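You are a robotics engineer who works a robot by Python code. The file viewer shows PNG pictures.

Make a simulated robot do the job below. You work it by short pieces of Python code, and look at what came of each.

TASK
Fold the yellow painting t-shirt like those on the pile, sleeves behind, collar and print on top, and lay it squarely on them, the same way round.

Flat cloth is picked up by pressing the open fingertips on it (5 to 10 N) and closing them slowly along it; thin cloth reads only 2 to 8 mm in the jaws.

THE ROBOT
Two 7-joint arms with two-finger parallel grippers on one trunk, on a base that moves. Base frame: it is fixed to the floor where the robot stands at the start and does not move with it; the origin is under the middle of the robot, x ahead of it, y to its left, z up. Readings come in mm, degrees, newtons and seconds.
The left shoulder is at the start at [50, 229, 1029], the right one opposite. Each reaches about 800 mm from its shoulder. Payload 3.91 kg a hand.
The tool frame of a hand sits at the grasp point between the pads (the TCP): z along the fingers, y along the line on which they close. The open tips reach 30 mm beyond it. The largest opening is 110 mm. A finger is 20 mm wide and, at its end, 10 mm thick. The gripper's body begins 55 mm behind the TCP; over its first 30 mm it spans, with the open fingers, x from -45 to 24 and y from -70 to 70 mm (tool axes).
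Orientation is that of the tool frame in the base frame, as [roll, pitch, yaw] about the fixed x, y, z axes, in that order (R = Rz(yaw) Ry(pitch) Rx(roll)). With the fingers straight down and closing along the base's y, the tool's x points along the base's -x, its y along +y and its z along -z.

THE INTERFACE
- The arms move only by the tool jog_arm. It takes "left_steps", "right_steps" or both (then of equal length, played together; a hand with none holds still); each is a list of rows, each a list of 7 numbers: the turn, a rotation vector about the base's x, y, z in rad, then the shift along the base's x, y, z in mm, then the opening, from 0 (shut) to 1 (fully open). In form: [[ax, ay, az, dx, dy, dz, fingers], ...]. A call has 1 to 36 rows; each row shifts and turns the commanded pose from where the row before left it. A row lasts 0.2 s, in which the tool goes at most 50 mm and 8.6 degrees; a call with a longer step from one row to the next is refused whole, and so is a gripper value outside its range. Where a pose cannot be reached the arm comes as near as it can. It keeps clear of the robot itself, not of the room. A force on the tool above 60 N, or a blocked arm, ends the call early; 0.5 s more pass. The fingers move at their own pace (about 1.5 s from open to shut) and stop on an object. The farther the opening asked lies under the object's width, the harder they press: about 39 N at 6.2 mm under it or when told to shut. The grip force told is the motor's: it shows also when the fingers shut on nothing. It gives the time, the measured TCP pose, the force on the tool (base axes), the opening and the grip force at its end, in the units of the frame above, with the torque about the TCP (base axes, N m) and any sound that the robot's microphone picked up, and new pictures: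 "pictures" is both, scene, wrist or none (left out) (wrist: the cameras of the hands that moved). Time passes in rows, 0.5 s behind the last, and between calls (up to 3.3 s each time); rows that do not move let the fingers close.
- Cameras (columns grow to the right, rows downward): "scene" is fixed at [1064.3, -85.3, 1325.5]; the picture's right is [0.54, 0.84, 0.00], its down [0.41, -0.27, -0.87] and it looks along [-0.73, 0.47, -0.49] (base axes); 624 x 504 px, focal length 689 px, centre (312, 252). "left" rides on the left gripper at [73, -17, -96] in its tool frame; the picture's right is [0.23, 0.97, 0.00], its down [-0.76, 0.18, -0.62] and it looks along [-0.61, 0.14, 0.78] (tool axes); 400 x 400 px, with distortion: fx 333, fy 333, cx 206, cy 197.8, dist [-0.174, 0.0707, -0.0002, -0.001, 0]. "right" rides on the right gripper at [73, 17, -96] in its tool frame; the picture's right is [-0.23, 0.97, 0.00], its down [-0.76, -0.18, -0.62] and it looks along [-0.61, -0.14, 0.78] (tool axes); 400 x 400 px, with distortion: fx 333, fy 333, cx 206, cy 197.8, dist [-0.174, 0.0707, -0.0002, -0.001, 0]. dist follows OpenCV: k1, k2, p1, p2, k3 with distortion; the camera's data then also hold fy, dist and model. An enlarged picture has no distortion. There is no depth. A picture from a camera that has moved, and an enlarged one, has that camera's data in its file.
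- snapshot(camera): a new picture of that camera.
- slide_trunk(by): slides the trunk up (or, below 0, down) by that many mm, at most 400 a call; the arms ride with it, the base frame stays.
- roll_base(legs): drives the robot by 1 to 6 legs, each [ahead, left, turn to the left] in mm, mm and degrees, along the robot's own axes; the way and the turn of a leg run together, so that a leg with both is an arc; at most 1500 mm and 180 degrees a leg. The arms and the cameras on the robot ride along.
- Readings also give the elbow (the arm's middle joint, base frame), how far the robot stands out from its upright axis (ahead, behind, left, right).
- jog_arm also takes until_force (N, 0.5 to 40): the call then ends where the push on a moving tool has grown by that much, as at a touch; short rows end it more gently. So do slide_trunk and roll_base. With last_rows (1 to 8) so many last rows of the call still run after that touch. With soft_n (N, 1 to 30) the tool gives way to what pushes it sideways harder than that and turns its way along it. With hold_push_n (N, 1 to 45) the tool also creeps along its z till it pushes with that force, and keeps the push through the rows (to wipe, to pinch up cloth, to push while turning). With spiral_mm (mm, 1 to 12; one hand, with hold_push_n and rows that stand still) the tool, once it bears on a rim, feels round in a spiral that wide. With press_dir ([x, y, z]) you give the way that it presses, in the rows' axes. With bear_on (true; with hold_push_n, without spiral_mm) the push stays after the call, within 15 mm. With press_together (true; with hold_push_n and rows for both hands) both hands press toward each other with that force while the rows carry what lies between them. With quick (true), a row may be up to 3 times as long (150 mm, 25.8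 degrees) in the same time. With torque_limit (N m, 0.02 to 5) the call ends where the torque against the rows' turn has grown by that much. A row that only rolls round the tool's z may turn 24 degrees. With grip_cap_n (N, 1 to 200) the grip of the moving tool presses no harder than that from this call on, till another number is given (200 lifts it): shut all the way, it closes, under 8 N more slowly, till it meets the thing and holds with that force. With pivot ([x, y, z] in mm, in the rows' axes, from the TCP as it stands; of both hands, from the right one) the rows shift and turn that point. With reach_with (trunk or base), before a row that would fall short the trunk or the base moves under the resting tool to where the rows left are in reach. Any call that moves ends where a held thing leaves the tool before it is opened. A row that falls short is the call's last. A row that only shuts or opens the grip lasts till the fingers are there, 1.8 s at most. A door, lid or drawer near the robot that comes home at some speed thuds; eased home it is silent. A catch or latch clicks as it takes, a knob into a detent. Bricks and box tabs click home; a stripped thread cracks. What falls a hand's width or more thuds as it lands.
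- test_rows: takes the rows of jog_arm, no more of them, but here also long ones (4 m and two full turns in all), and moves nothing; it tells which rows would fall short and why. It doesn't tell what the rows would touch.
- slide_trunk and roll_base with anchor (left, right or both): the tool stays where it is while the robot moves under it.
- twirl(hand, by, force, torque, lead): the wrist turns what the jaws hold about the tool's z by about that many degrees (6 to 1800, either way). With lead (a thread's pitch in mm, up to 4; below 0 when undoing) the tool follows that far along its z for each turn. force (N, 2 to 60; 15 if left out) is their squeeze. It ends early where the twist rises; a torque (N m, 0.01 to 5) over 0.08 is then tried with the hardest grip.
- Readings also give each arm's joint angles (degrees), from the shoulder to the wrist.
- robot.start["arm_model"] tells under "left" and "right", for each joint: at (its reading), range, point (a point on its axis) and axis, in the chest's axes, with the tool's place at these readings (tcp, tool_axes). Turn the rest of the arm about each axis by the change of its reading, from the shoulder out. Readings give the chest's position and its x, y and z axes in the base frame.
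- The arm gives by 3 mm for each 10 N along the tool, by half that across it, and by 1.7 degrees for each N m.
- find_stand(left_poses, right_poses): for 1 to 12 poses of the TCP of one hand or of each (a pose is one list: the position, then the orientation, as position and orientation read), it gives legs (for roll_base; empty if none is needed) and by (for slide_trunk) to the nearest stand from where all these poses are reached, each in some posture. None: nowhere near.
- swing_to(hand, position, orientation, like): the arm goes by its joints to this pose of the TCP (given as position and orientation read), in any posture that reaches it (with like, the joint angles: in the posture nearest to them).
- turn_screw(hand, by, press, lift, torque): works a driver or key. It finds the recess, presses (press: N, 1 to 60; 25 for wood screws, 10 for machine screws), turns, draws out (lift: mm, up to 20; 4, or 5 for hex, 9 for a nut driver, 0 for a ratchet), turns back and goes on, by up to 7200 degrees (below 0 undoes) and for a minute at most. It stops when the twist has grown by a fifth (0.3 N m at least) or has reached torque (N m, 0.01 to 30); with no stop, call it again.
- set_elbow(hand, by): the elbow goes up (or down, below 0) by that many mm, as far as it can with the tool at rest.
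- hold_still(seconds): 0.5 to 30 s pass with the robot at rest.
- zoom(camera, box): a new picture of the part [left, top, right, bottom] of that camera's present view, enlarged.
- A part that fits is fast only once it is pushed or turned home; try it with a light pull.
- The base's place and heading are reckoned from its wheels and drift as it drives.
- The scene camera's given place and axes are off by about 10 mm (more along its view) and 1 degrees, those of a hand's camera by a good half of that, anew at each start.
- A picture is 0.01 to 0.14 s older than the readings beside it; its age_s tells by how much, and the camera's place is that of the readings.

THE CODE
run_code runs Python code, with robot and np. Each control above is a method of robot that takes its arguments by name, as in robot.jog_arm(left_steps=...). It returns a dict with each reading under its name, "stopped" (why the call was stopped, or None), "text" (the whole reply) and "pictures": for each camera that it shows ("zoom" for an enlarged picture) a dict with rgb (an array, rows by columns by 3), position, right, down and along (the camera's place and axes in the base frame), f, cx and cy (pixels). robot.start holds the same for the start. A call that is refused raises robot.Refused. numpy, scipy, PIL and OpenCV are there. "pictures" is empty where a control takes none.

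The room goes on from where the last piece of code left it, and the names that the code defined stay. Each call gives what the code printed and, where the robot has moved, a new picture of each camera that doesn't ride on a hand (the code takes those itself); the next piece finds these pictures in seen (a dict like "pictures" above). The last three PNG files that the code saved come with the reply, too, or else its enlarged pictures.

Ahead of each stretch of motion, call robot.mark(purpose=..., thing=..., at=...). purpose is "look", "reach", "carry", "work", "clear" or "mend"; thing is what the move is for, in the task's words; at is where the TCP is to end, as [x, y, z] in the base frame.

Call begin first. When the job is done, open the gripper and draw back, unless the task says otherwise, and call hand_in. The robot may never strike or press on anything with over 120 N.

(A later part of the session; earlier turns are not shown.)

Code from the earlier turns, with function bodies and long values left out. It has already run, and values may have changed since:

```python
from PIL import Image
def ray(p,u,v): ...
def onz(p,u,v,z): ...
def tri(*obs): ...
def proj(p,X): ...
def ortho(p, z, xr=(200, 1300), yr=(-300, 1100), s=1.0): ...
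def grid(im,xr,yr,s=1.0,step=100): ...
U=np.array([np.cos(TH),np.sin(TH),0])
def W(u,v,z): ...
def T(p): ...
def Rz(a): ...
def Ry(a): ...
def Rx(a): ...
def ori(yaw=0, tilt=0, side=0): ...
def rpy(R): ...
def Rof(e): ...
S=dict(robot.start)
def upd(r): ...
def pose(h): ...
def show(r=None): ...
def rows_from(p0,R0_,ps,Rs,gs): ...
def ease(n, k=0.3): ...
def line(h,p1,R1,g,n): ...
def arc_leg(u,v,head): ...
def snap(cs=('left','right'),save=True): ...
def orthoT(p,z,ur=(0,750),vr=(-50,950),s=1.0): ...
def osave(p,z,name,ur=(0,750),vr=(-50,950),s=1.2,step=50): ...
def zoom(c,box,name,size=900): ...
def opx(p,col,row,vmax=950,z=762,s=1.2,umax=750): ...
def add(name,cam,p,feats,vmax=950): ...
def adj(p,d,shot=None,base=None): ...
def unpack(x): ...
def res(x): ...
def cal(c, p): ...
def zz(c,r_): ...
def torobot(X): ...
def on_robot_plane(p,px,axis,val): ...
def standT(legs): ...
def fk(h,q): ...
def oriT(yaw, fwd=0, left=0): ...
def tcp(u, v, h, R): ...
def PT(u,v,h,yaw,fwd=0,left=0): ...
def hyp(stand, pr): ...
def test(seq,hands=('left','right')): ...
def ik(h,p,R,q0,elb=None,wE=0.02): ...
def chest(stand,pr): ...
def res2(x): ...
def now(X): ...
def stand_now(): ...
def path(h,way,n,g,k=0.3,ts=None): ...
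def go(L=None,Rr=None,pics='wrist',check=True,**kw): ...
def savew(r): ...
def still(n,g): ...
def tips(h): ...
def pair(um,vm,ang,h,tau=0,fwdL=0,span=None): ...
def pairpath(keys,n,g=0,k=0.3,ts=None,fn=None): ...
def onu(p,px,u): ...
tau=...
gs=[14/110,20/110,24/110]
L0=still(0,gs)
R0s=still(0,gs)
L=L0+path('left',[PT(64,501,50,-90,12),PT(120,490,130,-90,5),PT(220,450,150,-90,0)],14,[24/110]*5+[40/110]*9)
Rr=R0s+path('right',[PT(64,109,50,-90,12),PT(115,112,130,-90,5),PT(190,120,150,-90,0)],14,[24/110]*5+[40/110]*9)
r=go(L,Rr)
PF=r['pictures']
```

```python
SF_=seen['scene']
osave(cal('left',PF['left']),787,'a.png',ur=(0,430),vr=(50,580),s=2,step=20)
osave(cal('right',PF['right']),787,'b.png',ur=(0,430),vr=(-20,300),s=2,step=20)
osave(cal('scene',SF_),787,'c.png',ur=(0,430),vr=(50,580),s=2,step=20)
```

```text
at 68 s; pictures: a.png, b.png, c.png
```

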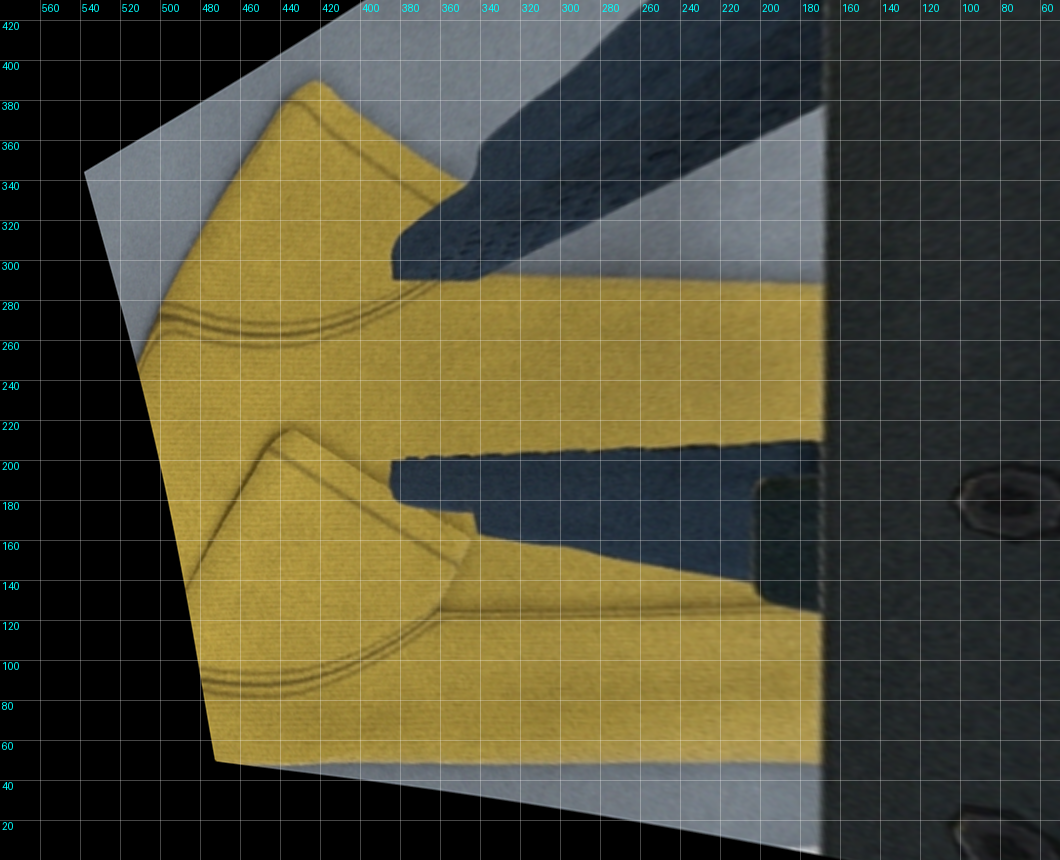

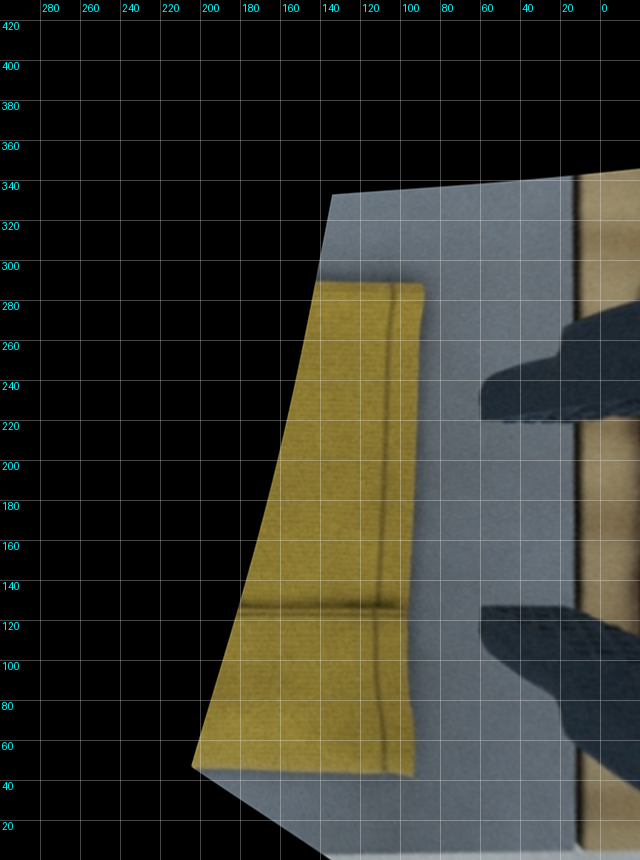

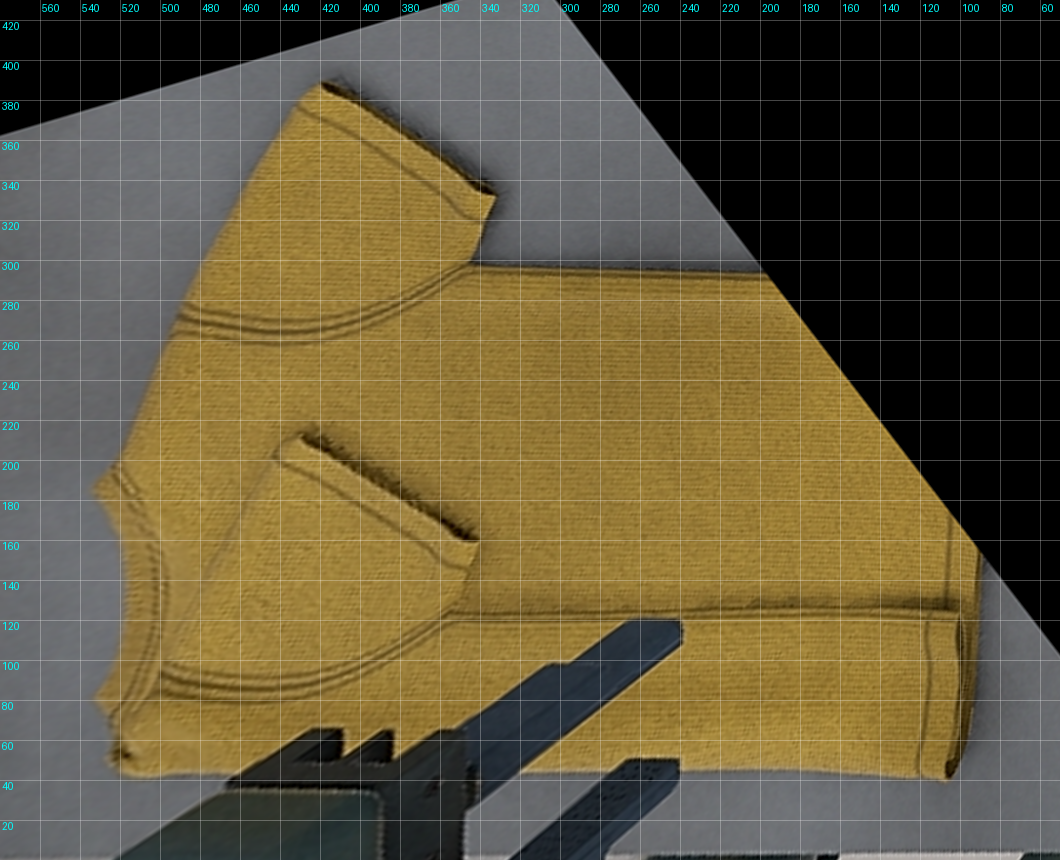

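```python
robot.mark(purpose='reach',thing='yellow painting t-shirt, second sleeve and side',at=list(PT(358,414,0,-90)[0]))
r=upd(robot.roll_base(legs=[[45,0,0]]));show(r)
gL=38/110;gR=30/110
L=path('left',[PT(345,420,80,-90),PT(358,414,28,-90)],10,gL);Rr=path('right',[PT(262,112,80,-90),PT(270,108,28,-90)],10,gR)
r=go(L,Rr)
if r:
    PG=r['pictures'];print(tips('left'),tips('right'))
    osave(cal('left',PG['left']),786,'a.png',ur=(260,420),vr=(320,500),s=5,step=10)
    osave(cal('right',PG['right']),786,'b.png',ur=(180,340),vr=(20,200),s=5,step=10)
```

```text
stopped: None t 69.5
left T [265.6 450.9 959.9] rpy [-179.9    0.   109.4] F [0.1, 0.1, -0.4] w 40.2 g 0.0 elbowT [  55.5  665.8 1154. ] q [117.7, 28.8, -109.8, 83.4, 114.6, -87.6, -41.1]
right T [236.1 120.6 960.8] rpy [-179.8    0.2  109.4] F [-0.2, 0.1, 0.0] w 39.9 g 0.1 elbowT [  39.8 -106.4 1145.8] q [118.6, 39.0, -107.7, 94.3, -68.1, 89.8, -37.3]
base [190.3, 202.8, 20.4] [-240.9  298.3    0. ] chest [189.8, 203.9, 1029.9] out [560.0, 300.0, 430.0, 480.0]
stopped: None t 71.9
left T [357.9 413.3 839.3] rpy [180.   -0.2 109.6] F [0.0, 0.1, -0.1] w 37.4 g 0.1 elbowT [ 109.7  576.3 1073.1] q [99.4, 11.3, -111.7, 52.6, 109.5, -80.4, -52.9]
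right T [269.5 108.6 839.1] rpy [179.9  -0.1 109.4] F [-0.5, -0.1, 0.6] w 30.1 g 0.1 elbowT [  63.1 -100.8 1092.9] q [105.9, 37.9, -113.3, 90.4, -77.4, 76.7, -40.7]
base [190.5, 202.9, 20.4] [-240.7  298.4    0. ] chest [189.8, 204.1, 1030.6] out [660.0, 300.0, 340.0, 480.0]
["left joints allow a turn about the tool's z of: [120.0, -230.0]", "right joints allow a turn about the tool's z of: [220.0, -130.0]"]
[357.9 413.4  28.3] [269.6 108.6  28.1]
at 72 s; pictures: scene, a.png, b.png
```

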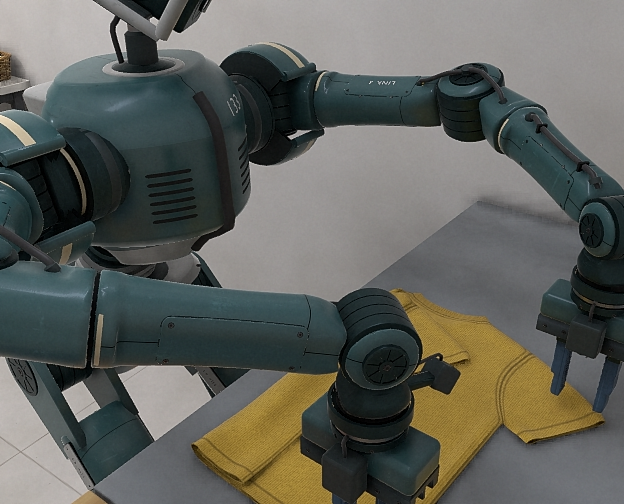

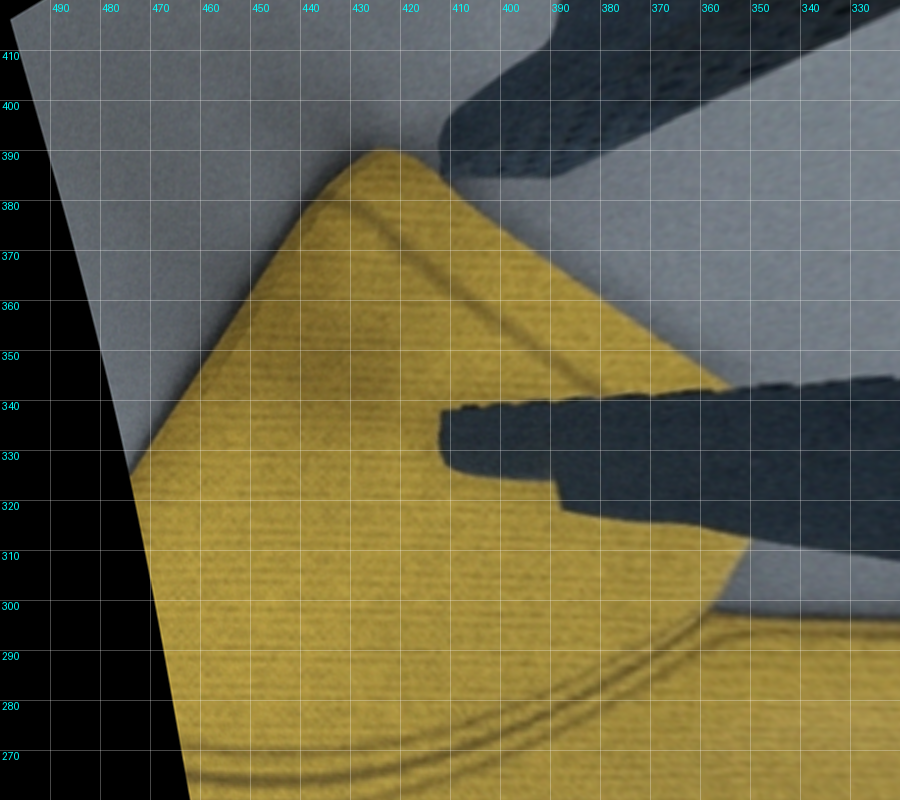

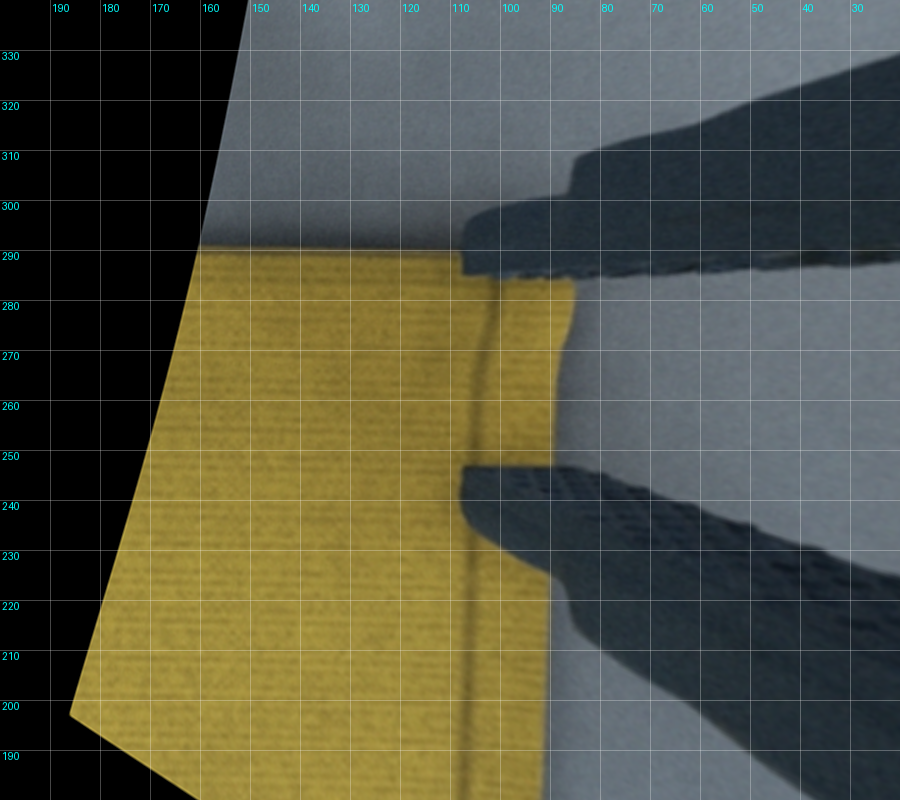

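```python
L=path('left',[PT(360,422,7,-90)],4,gL);Rr=path('right',[PT(271,106,7,-90)],4,gR)
r=go(L,Rr,pics=None)
robot.mark(purpose='work',thing='yellow painting t-shirt, second sleeve and side',at=list(PT(345,422,0,-90)[0]))
r=go(still(6,gL),still(6,gR),check=False,hold_push_n=7,press_dir=[0,0,-1]);savew(r)
print(tips('left'),tips('right'))
```

```text
stopped: None t 73.2
left T [359.9 422.7 817.7] rpy [179.8   0.2 109.6] F [-0.1, 0.1, 0.0] w 37.4 g 0.1 elbowT [ 109.7  582.8 1061.1] q [97.1, 12.5, -111.7, 52.8, 108.1, -78.2, -53.6]
right T [271.8 105.8 818.3] rpy [179.9  -0.1 109.5] F [0.2, -0.2, 0.8] w 30.1 g 0.0 elbowT [  65.1 -100.5 1083.1] q [103.6, 37.8, -113.9, 89.7, -78.9, 74.7, -41.0]
base [190.5, 202.9, 20.4] [-240.7  298.4    0. ] chest [189.8, 204.1, 1030.6] out [660.0, 300.0, 350.0, 480.0]
["left joints allow a turn about the tool's z of: [120.0, -230.0]", "right joints allow a turn about the tool's z of: [220.0, -130.0]"]
stopped: None t 74.5
left T [360.3 422.6 813.5] rpy [179.5   0.3 109.6] F [-1.7, 0.2, 8.5] w 37.4 g 0.0 elbowT [ 110.8  582.4 1058. ] q [96.6, 12.4, -111.6, 52.6, 107.7, -77.7, -53.7]
right T [271.8 105.5 813. ] rpy [179.8  -0.1 109.5] F [0.4, 0.1, 6.7] w 30.1 g 0.1 elbowT [  66.4 -100.  1080. ] q [102.9, 37.7, -114.0, 89.4, -79.3, 74.2, -41.0]
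base [190.5, 202.9, 20.4] [-240.7  298.4    0. ] chest [188.9, 203.6, 1030.6] out [660.0, 300.0, 350.0, 480.0]
["left joints allow a turn about the tool's z of: [120.0, -230.0]", "right joints allow a turn about the tool's z of: [220.0, -130.0]"]
[360.6 422.4   2.5] [271.9 105.6   2. ]
at 75 s; pictures: scene, right.png, left.png
```

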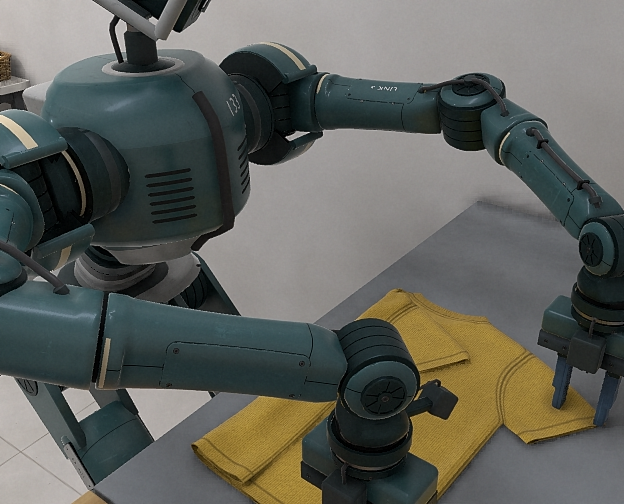

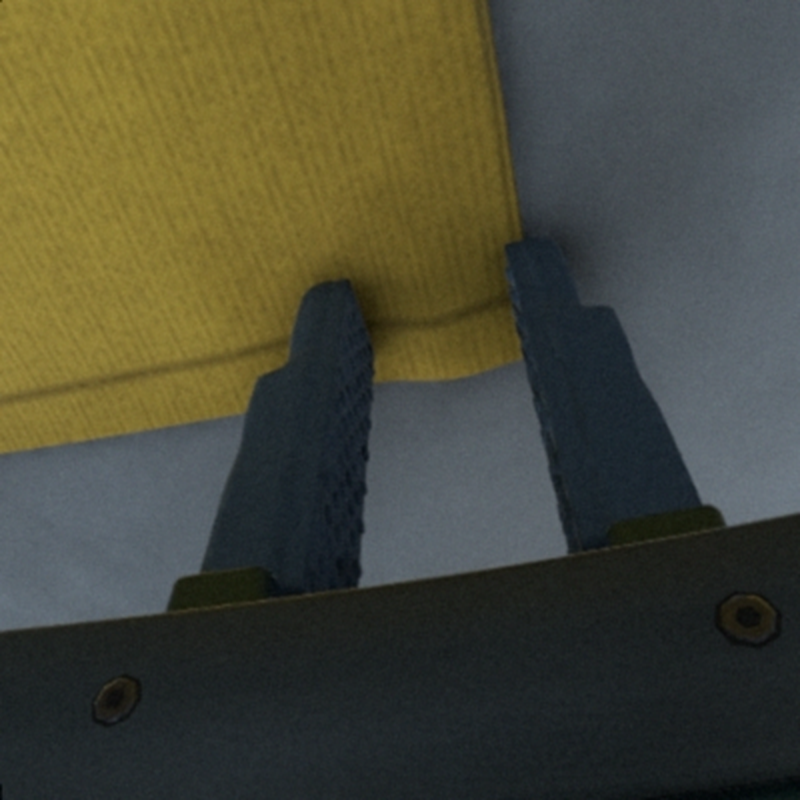

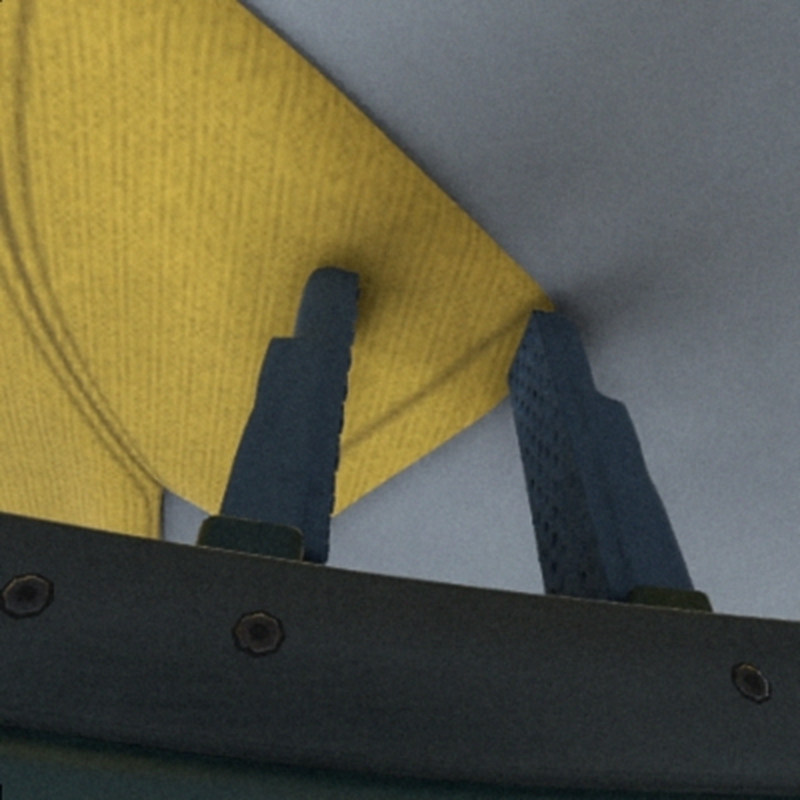

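```python
def closing(ws,w0,d,frac=1.0,wend=4.5):
    # rows that shut from w0 through ws while the TCP shifts along d by half the closing
    rows=[];w=w0
    for x in ws:
        dw=max(w,wend)-max(x,wend);w=x
        rows.append([0,0,0]+[float(a) for a in d*dw/2*frac]+[x/110])
    return rows
L=closing([38,34,30,26,22,18,13,7,0,0,0],38,-U);Rr=closing([30,30,30,26,22,18,13,7,0,0,0],30,-U)
r=go(L,Rr,check=False,hold_push_n=7,press_dir=[0,0,-1]);savew(r)
print(tips('left'),tips('right'))
_=zoom('scene',[500,350,624,460],'z0.png',800)
```

```text
stopped: None t 76.9
left T [343.9 421.8 813.6] rpy [179.6   0.  109.3] F [1.6, 1.3, 7.6] w 2.1 g 39.0 elbowT [ 106.8  597.8 1063.8] q [97.7, 15.3, -111.7, 59.8, 106.5, -76.9, -49.8]
right T [259.3 106.4 813. ] rpy [179.9   0.2 109.6] F [1.3, 1.2, 5.7] w 2.4 g 38.7 elbowT [  62.2 -106.  1081.8] q [103.5, 38.9, -114.3, 92.9, -80.1, 74.2, -38.9]
base [190.6, 202.9, 20.4] [-240.6  298.3    0. ] chest [189.1, 203.8, 1030.5] out [640.0, 300.0, 370.0, 480.0]
["left joints allow a turn about the tool's z of: [120.0, -230.0]", "right joints allow a turn about the tool's z of: [220.0, -130.0]"]
[344.1 421.8   2.6] [259.3 106.2   2. ]
at 77 s; pictures: scene, right.png, left.png, z0.png
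```

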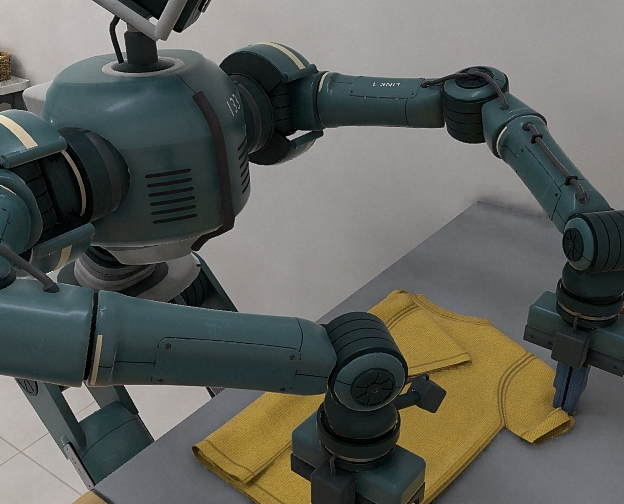

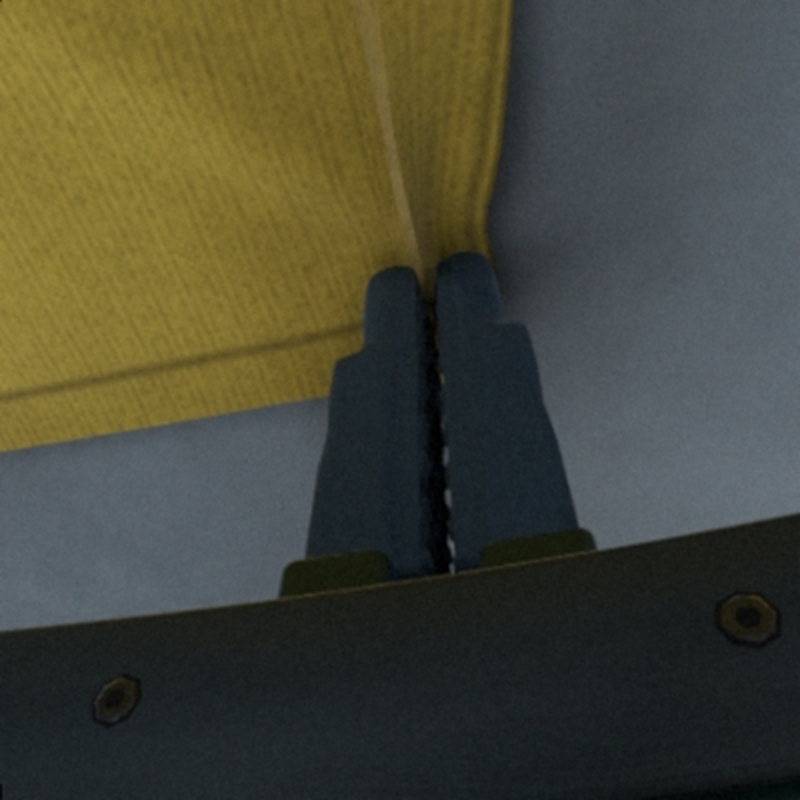

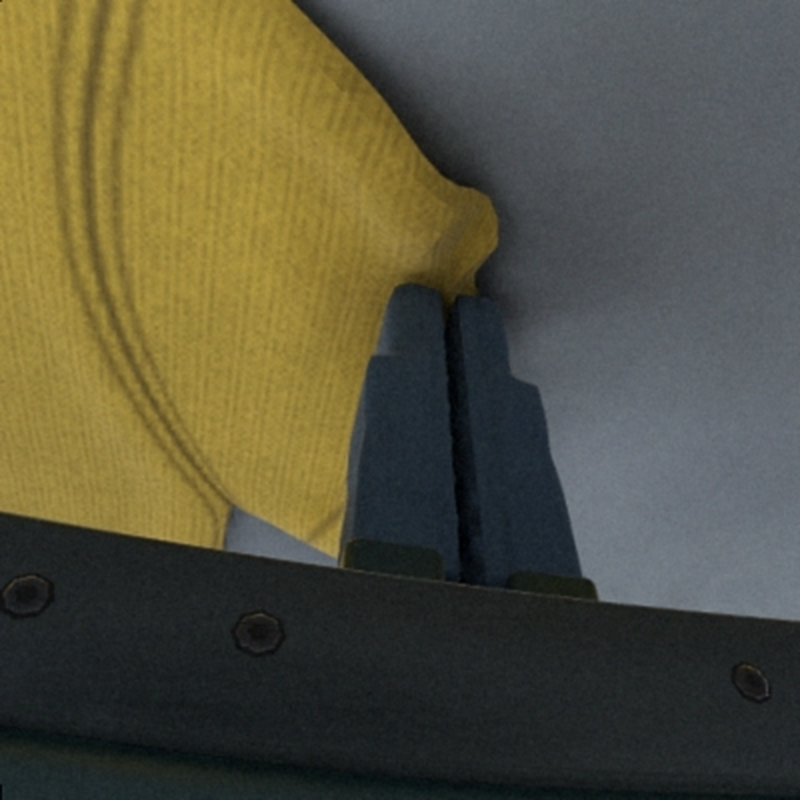

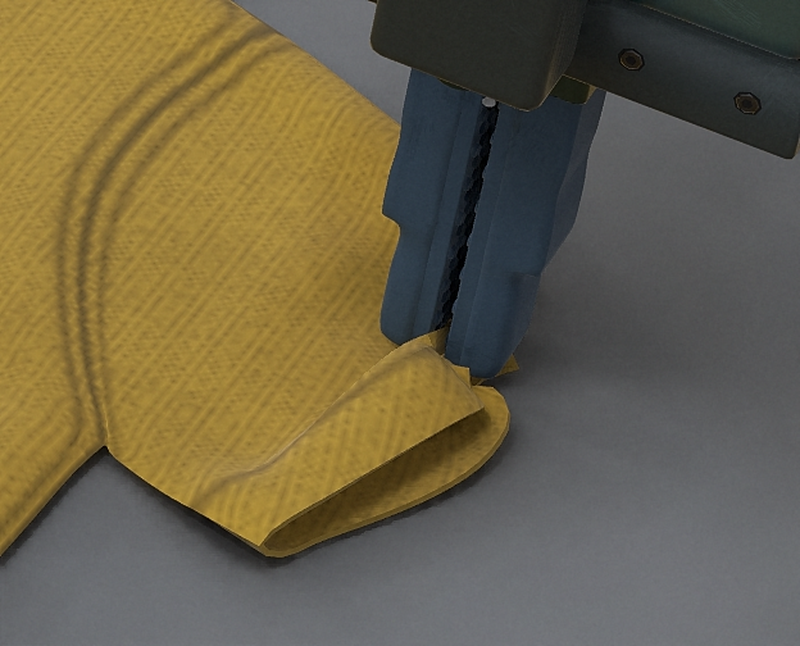

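```python
L=path('left',[PT(322,422,40,-90),PT(275,422,85,-90,2),PT(215,422,100,-90,8)],12,0,ts=[0,1,2.2,3.4])
Rr=path('right',[PT(254,106,17,-90),PT(240,106,35,-90,5),PT(220,106,44,-90,15)],12,0,ts=[0,1,2.2,3.4])
robot.mark(purpose='work',thing='yellow painting t-shirt, second sleeve and side',at=list(PT(114,422,22,-90,22)[0]))
r=go(L,Rr);savew(r)
_=zoom('scene',[180,260,624,504],'z0.png',1000)
```

```text
stopped: None t 79.8
left T [210.  423.1 906.4] rpy [172.3   0.1 109.5] F [-0.1, 0.2, -0.2] w 2.1 g 38.8 elbowT [  47.8  686.5 1143. ] q [116.6, 33.2, -110.6, 106.1, 102.8, -76.2, -22.2]
right T [212.5 105.1 851.1] rpy [165.2  -0.1 109.2] F [0.7, 0.5, 0.2] w 2.4 g 38.9 elbowT [  19.  -149.8 1100.1] q [111.6, 49.5, -114.7, 116.9, -95.1, 70.8, -21.6]
base [190.6, 202.9, 20.4] [-240.6  298.3    0. ] chest [189.9, 204.0, 1029.1] out [500.0, 300.0, 450.0, 520.0]
["left joints allow a turn about the tool's z of: [150.0, -210.0]", "right joints allow a turn about the tool's z of: [190.0, -150.0]"]
at 80 s; pictures: scene, right.png, left.png, z0.png
```

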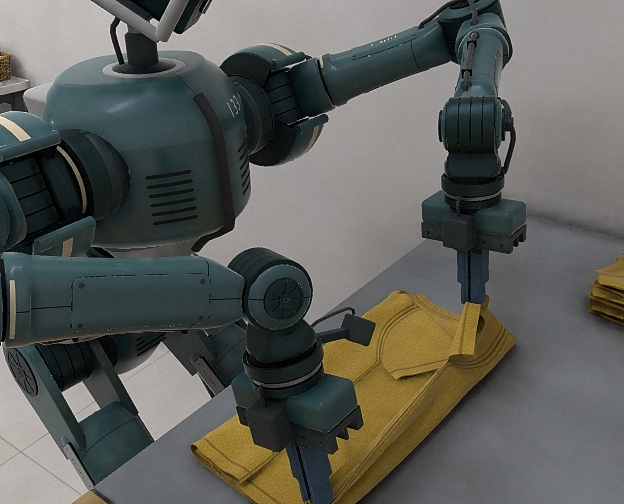

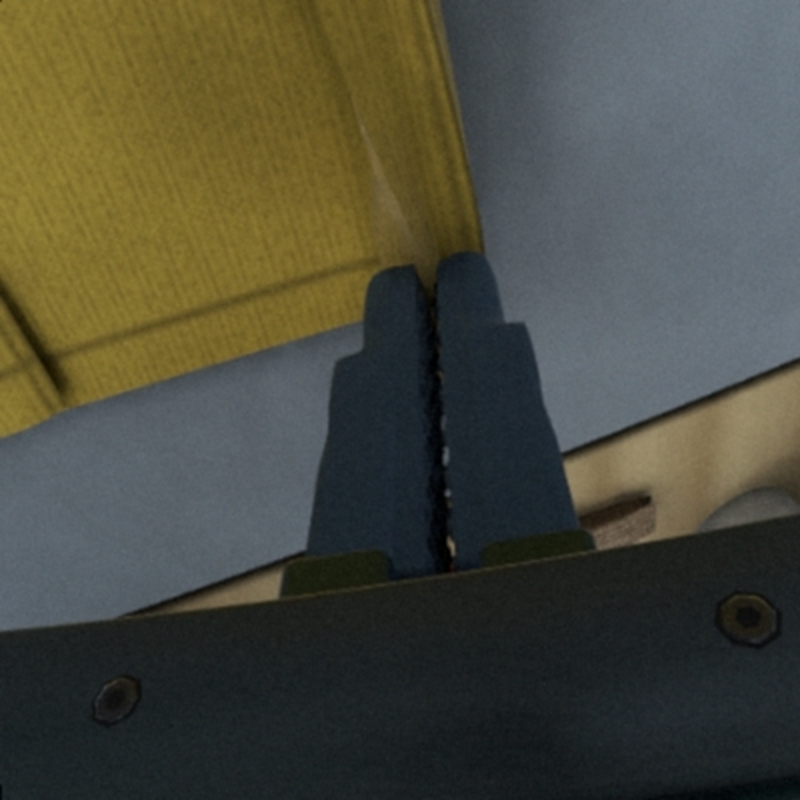

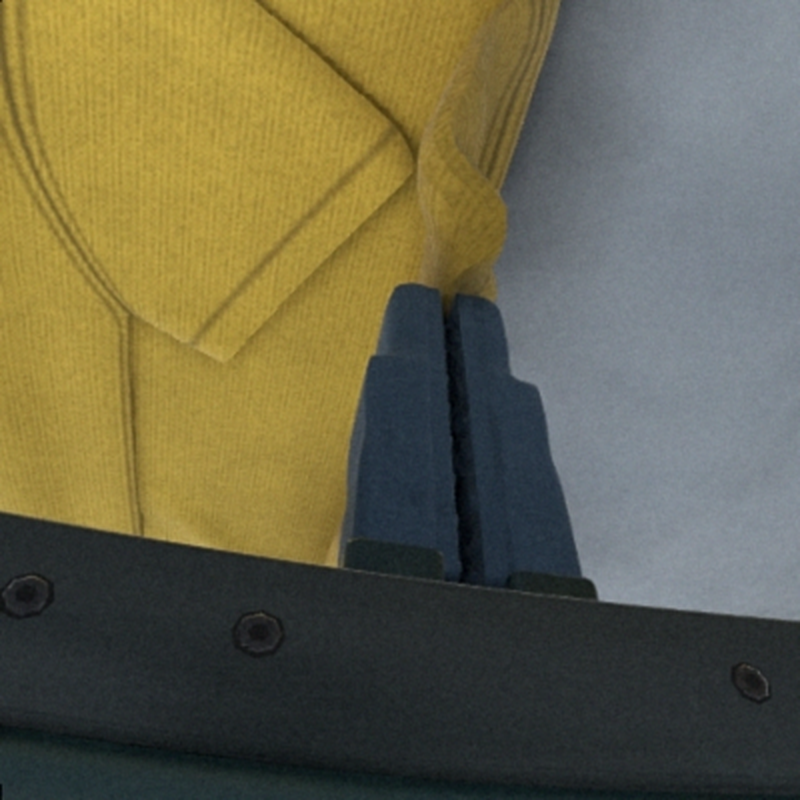

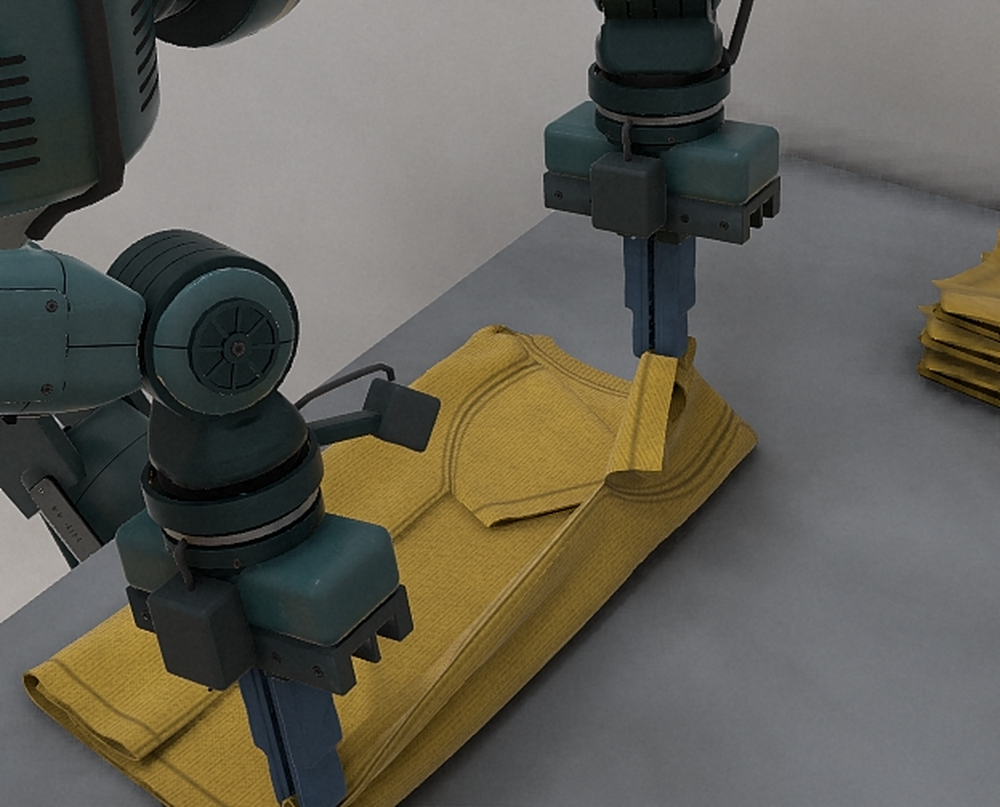

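```python
L=path('left',[PT(165,422,75,-90,15),PT(118,422,28,-90,21)],10,0,ts=[0,1,2.1])
Rr=path('right',[PT(203,106,37,-90,25),PT(188,106,20,-90,34)],10,0,ts=[0,1,2.1])
r=go(L,Rr)
if r:
    savew(r);print(tips('left'),tips('right'))
    _=zoom('scene',[180,260,624,504],'z0.png',1000)
    osave(cal('scene',robot.snapshot(camera='scene')['pictures']['scene']),790,'c.png',ur=(0,300),vr=(50,580),s=2,step=20)
    osave(cal('right',r['pictures']['right']),790,'b.png',ur=(80,300),vr=(20,240),s=4,step=10)
```

```text
stopped: None t 82.8
left T [106.5 421.6 836. ] rpy [159.2   0.  109.3] F [-0.1, -0.1, -0.1] w 2.1 g 38.6 elbowT [  45.6  697.8 1133. ] q [114.9, 35.4, -118.5, 137.7, 72.2, -69.8, 13.6]
right T [170.2 106.5 825.9] rpy [146.4   0.  110. ] F [1.5, 0.8, 0.2] w 2.4 g 39.3 elbowT [  -0.2 -171.7 1080. ] q [108.1, 55.5, -121.0, 137.3, -130.5, 69.5, 2.4]
base [190.5, 202.9, 20.4] [-240.7  298.4    0. ] chest [189.8, 204.0, 1030.4] out [430.0, 300.0, 460.0, 540.0]
["left joints allow a turn about the tool's z of: [200.0, -170.0]", "right joints allow a turn about the tool's z of: [180.0, -190.0]"]
[117.2 421.6  27. ] [186.8 106.6  19.9]
at 83 s; pictures: scene, z0.png, c.png, b.png
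```

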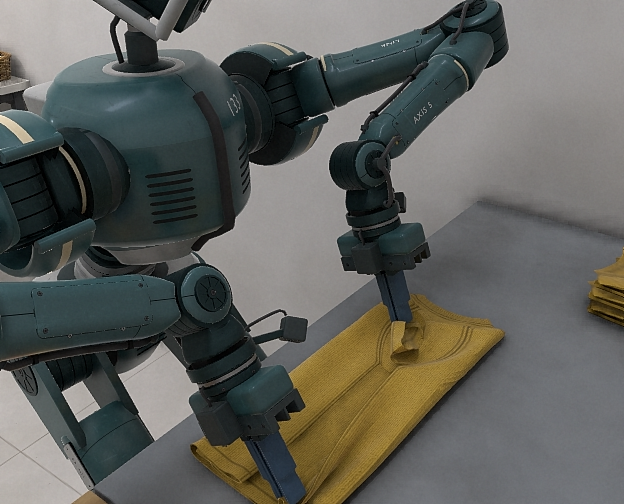

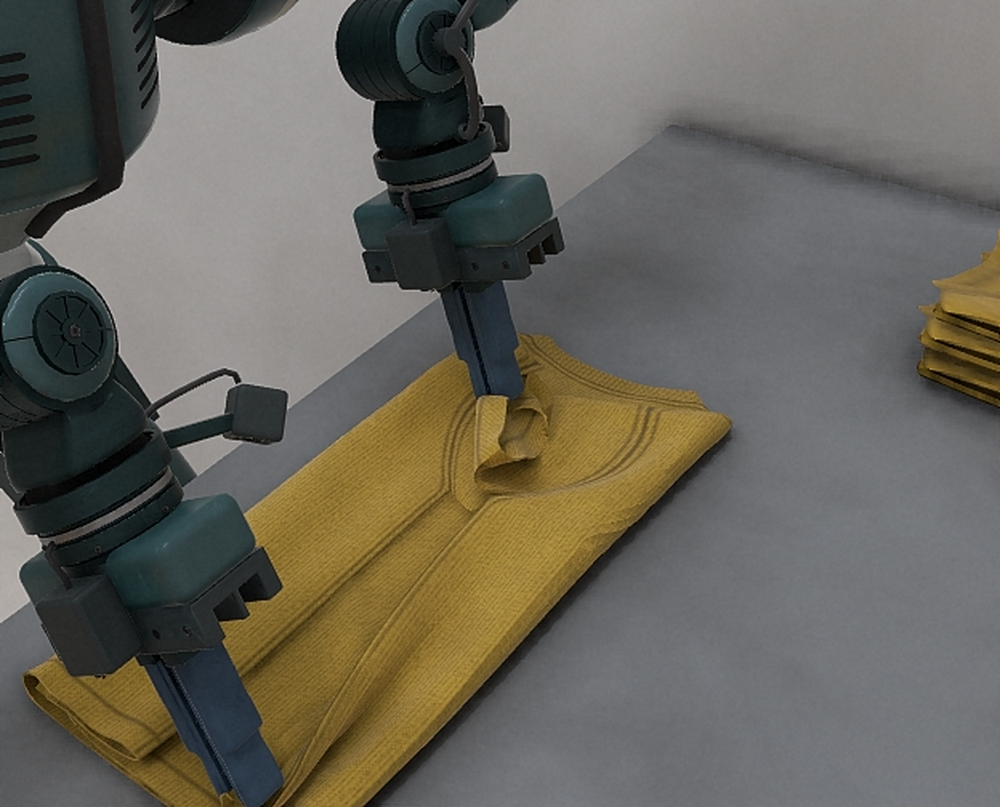

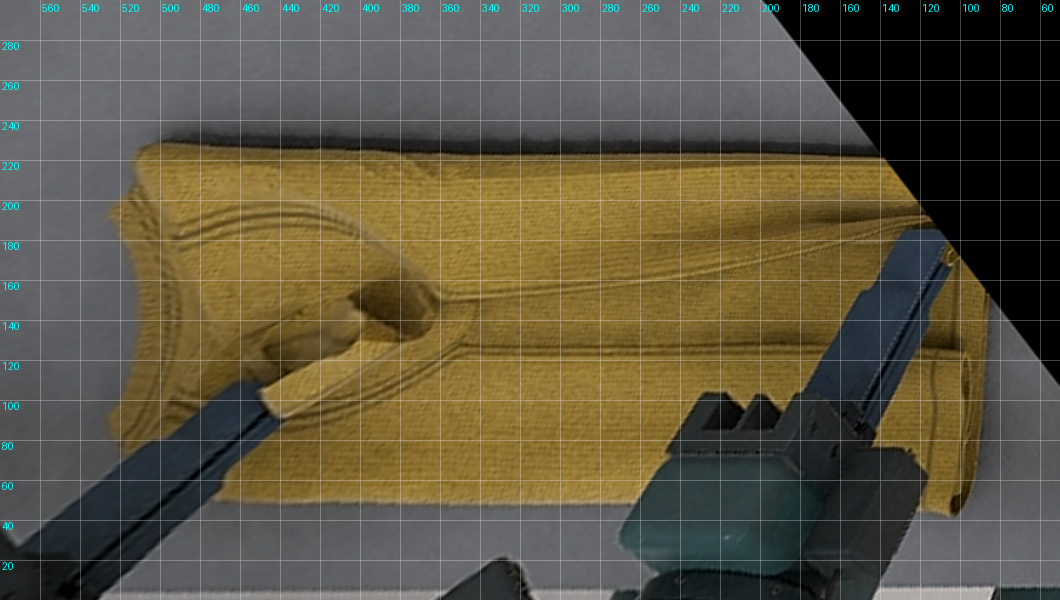

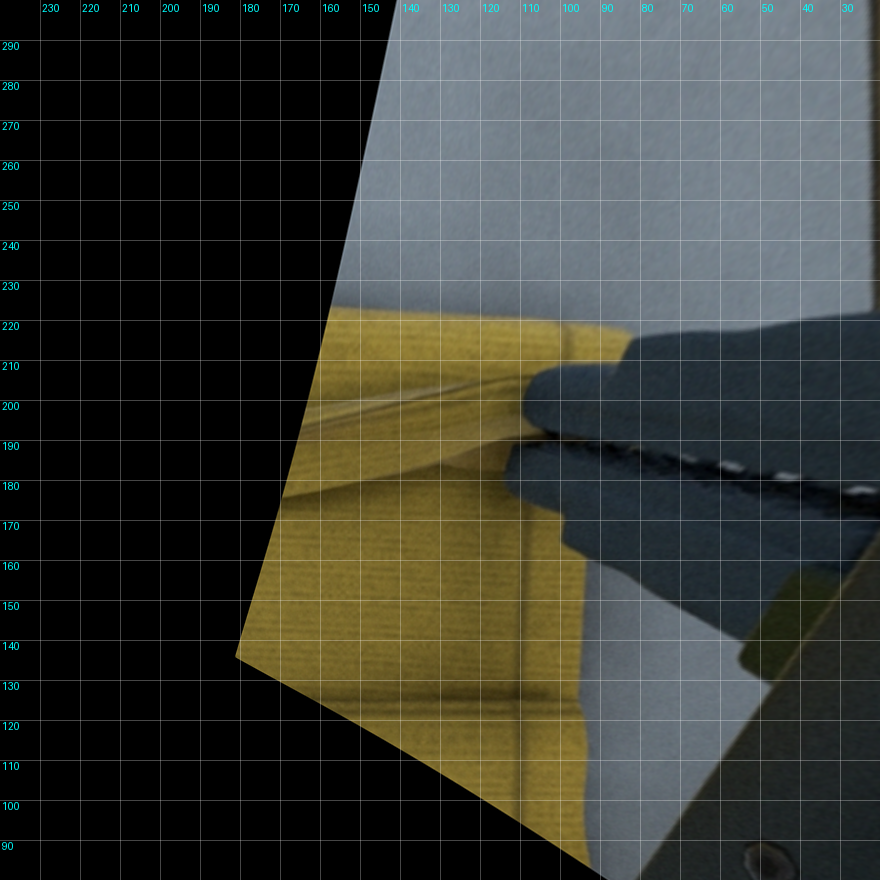

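```python
n=14
gs=[10/110,18/110,26/110]+[30/110]*5+[40/110]*6
L=path('left',[PT(113,422,32,-90,20),PT(98,422,55,-90,13),PT(100,415,110,-90,5),PT(125,385,170,-90,0)],n,gs,ts=[0,1,2,3.2,4.6],k=0.2)
Rr=path('right',[PT(182,106,25,-90,33),PT(165,106,45,-90,25),PT(160,106,100,-90,10),PT(175,110,160,-90,0)],n,gs,ts=[0,1,2,3.2,4.6],k=0.2)
robot.mark(purpose='clear',thing='yellow painting t-shirt',at=list(PT(125,385,170,-90)[0]))
r=go(L,Rr)
if r:
    savew(r);PH=r['pictures']
    _=zoom('scene',[180,260,624,504],'z0.png',1000)
```

```text
stopped: None t 86.1
left T [125.8 384.8 981.8] rpy [179.7  -0.1 109.6] F [0.1, 0.2, -0.2] w 40.2 g 0.2 elbowT [  35.2  671.9 1184. ] q [124.5, 30.2, -101.7, 111.1, 119.6, -85.8, -13.9]
right T [174.9 109.7 970.7] rpy [179.5   0.3 109.3] F [-0.7, -0.1, 0.2] w 39.9 g 0.2 elbowT [   6.  -138.9 1151.1] q [124.1, 46.8, -107.6, 109.3, -66.5, 90.3, -30.1]
base [190.5, 202.9, 20.4] [-240.7  298.4    0. ] chest [189.9, 204.1, 1029.6] out [470.0, 300.0, 430.0, 510.0]
["left joints allow a turn about the tool's z of: [160.0, -220.0]", "right joints allow a turn about the tool's z of: [220.0, -140.0]"]
at 86 s; pictures: scene, right.png, left.png, z0.png
```

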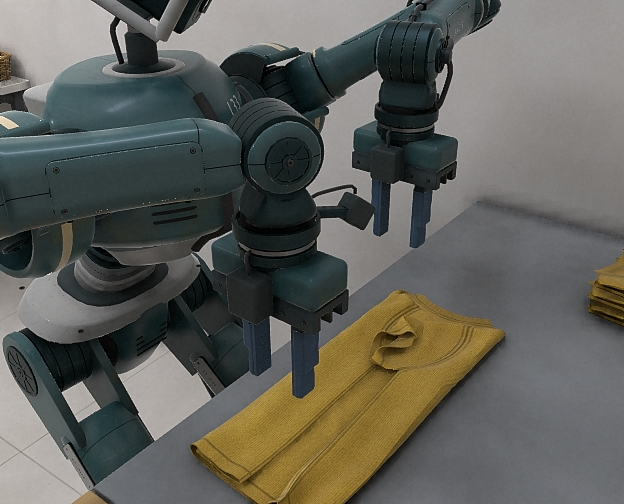

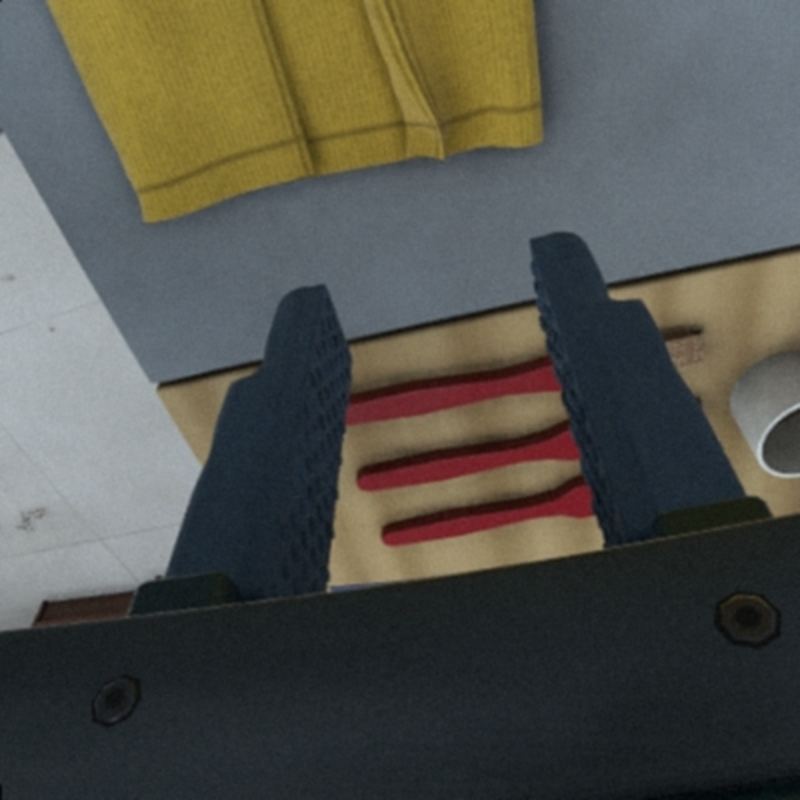

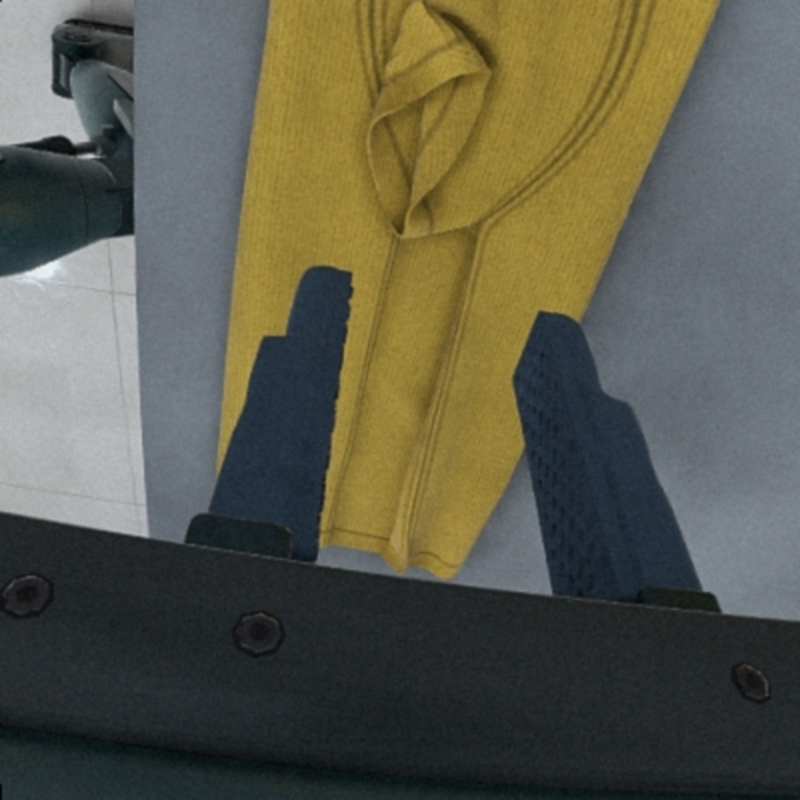

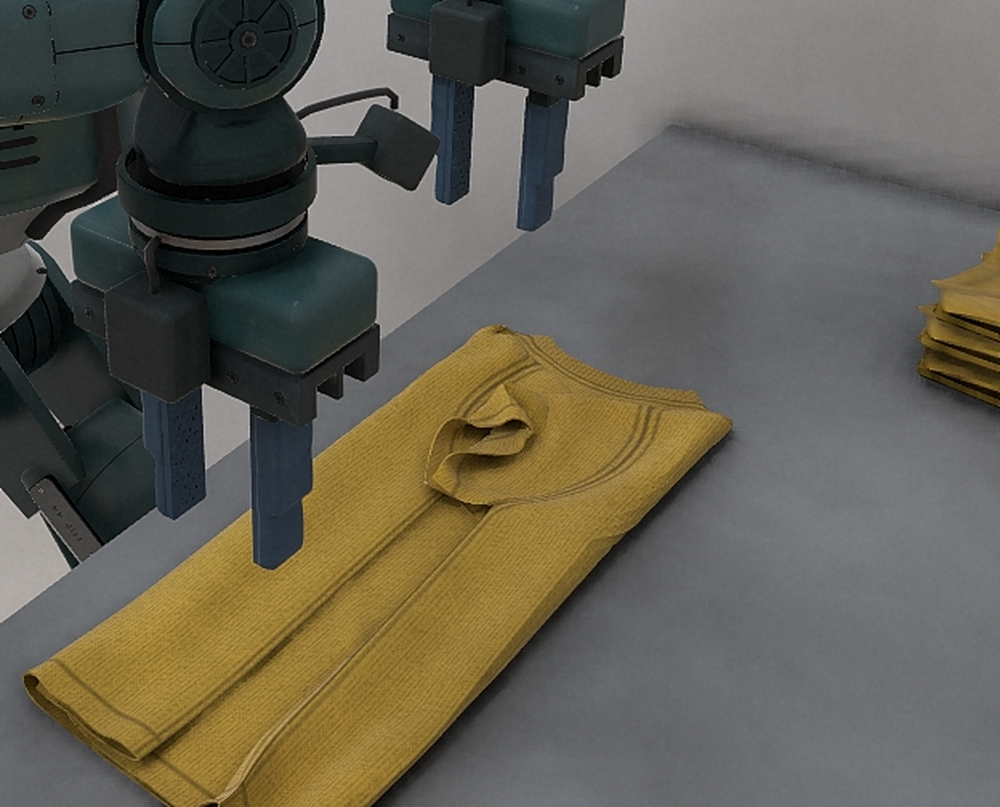

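```python
Z1=zoom('scene',[360,305,440,380],'z0.png',900)
p=robot.zoom(camera='left',box=[150,0,280,130])['pictures']['zoom'];Z2=p
Image.fromarray(p['rgb']).resize((900,900),Image.LANCZOS).save('z1.png')
p=robot.zoom(camera='right',box=[160,0,280,120])['pictures']['zoom'];Z3=p
Image.fromarray(p['rgb']).resize((900,900),Image.LANCZOS).save('z2.png')
```

```text
at 86 s; pictures: z0.png, z1.png, z2.png
```

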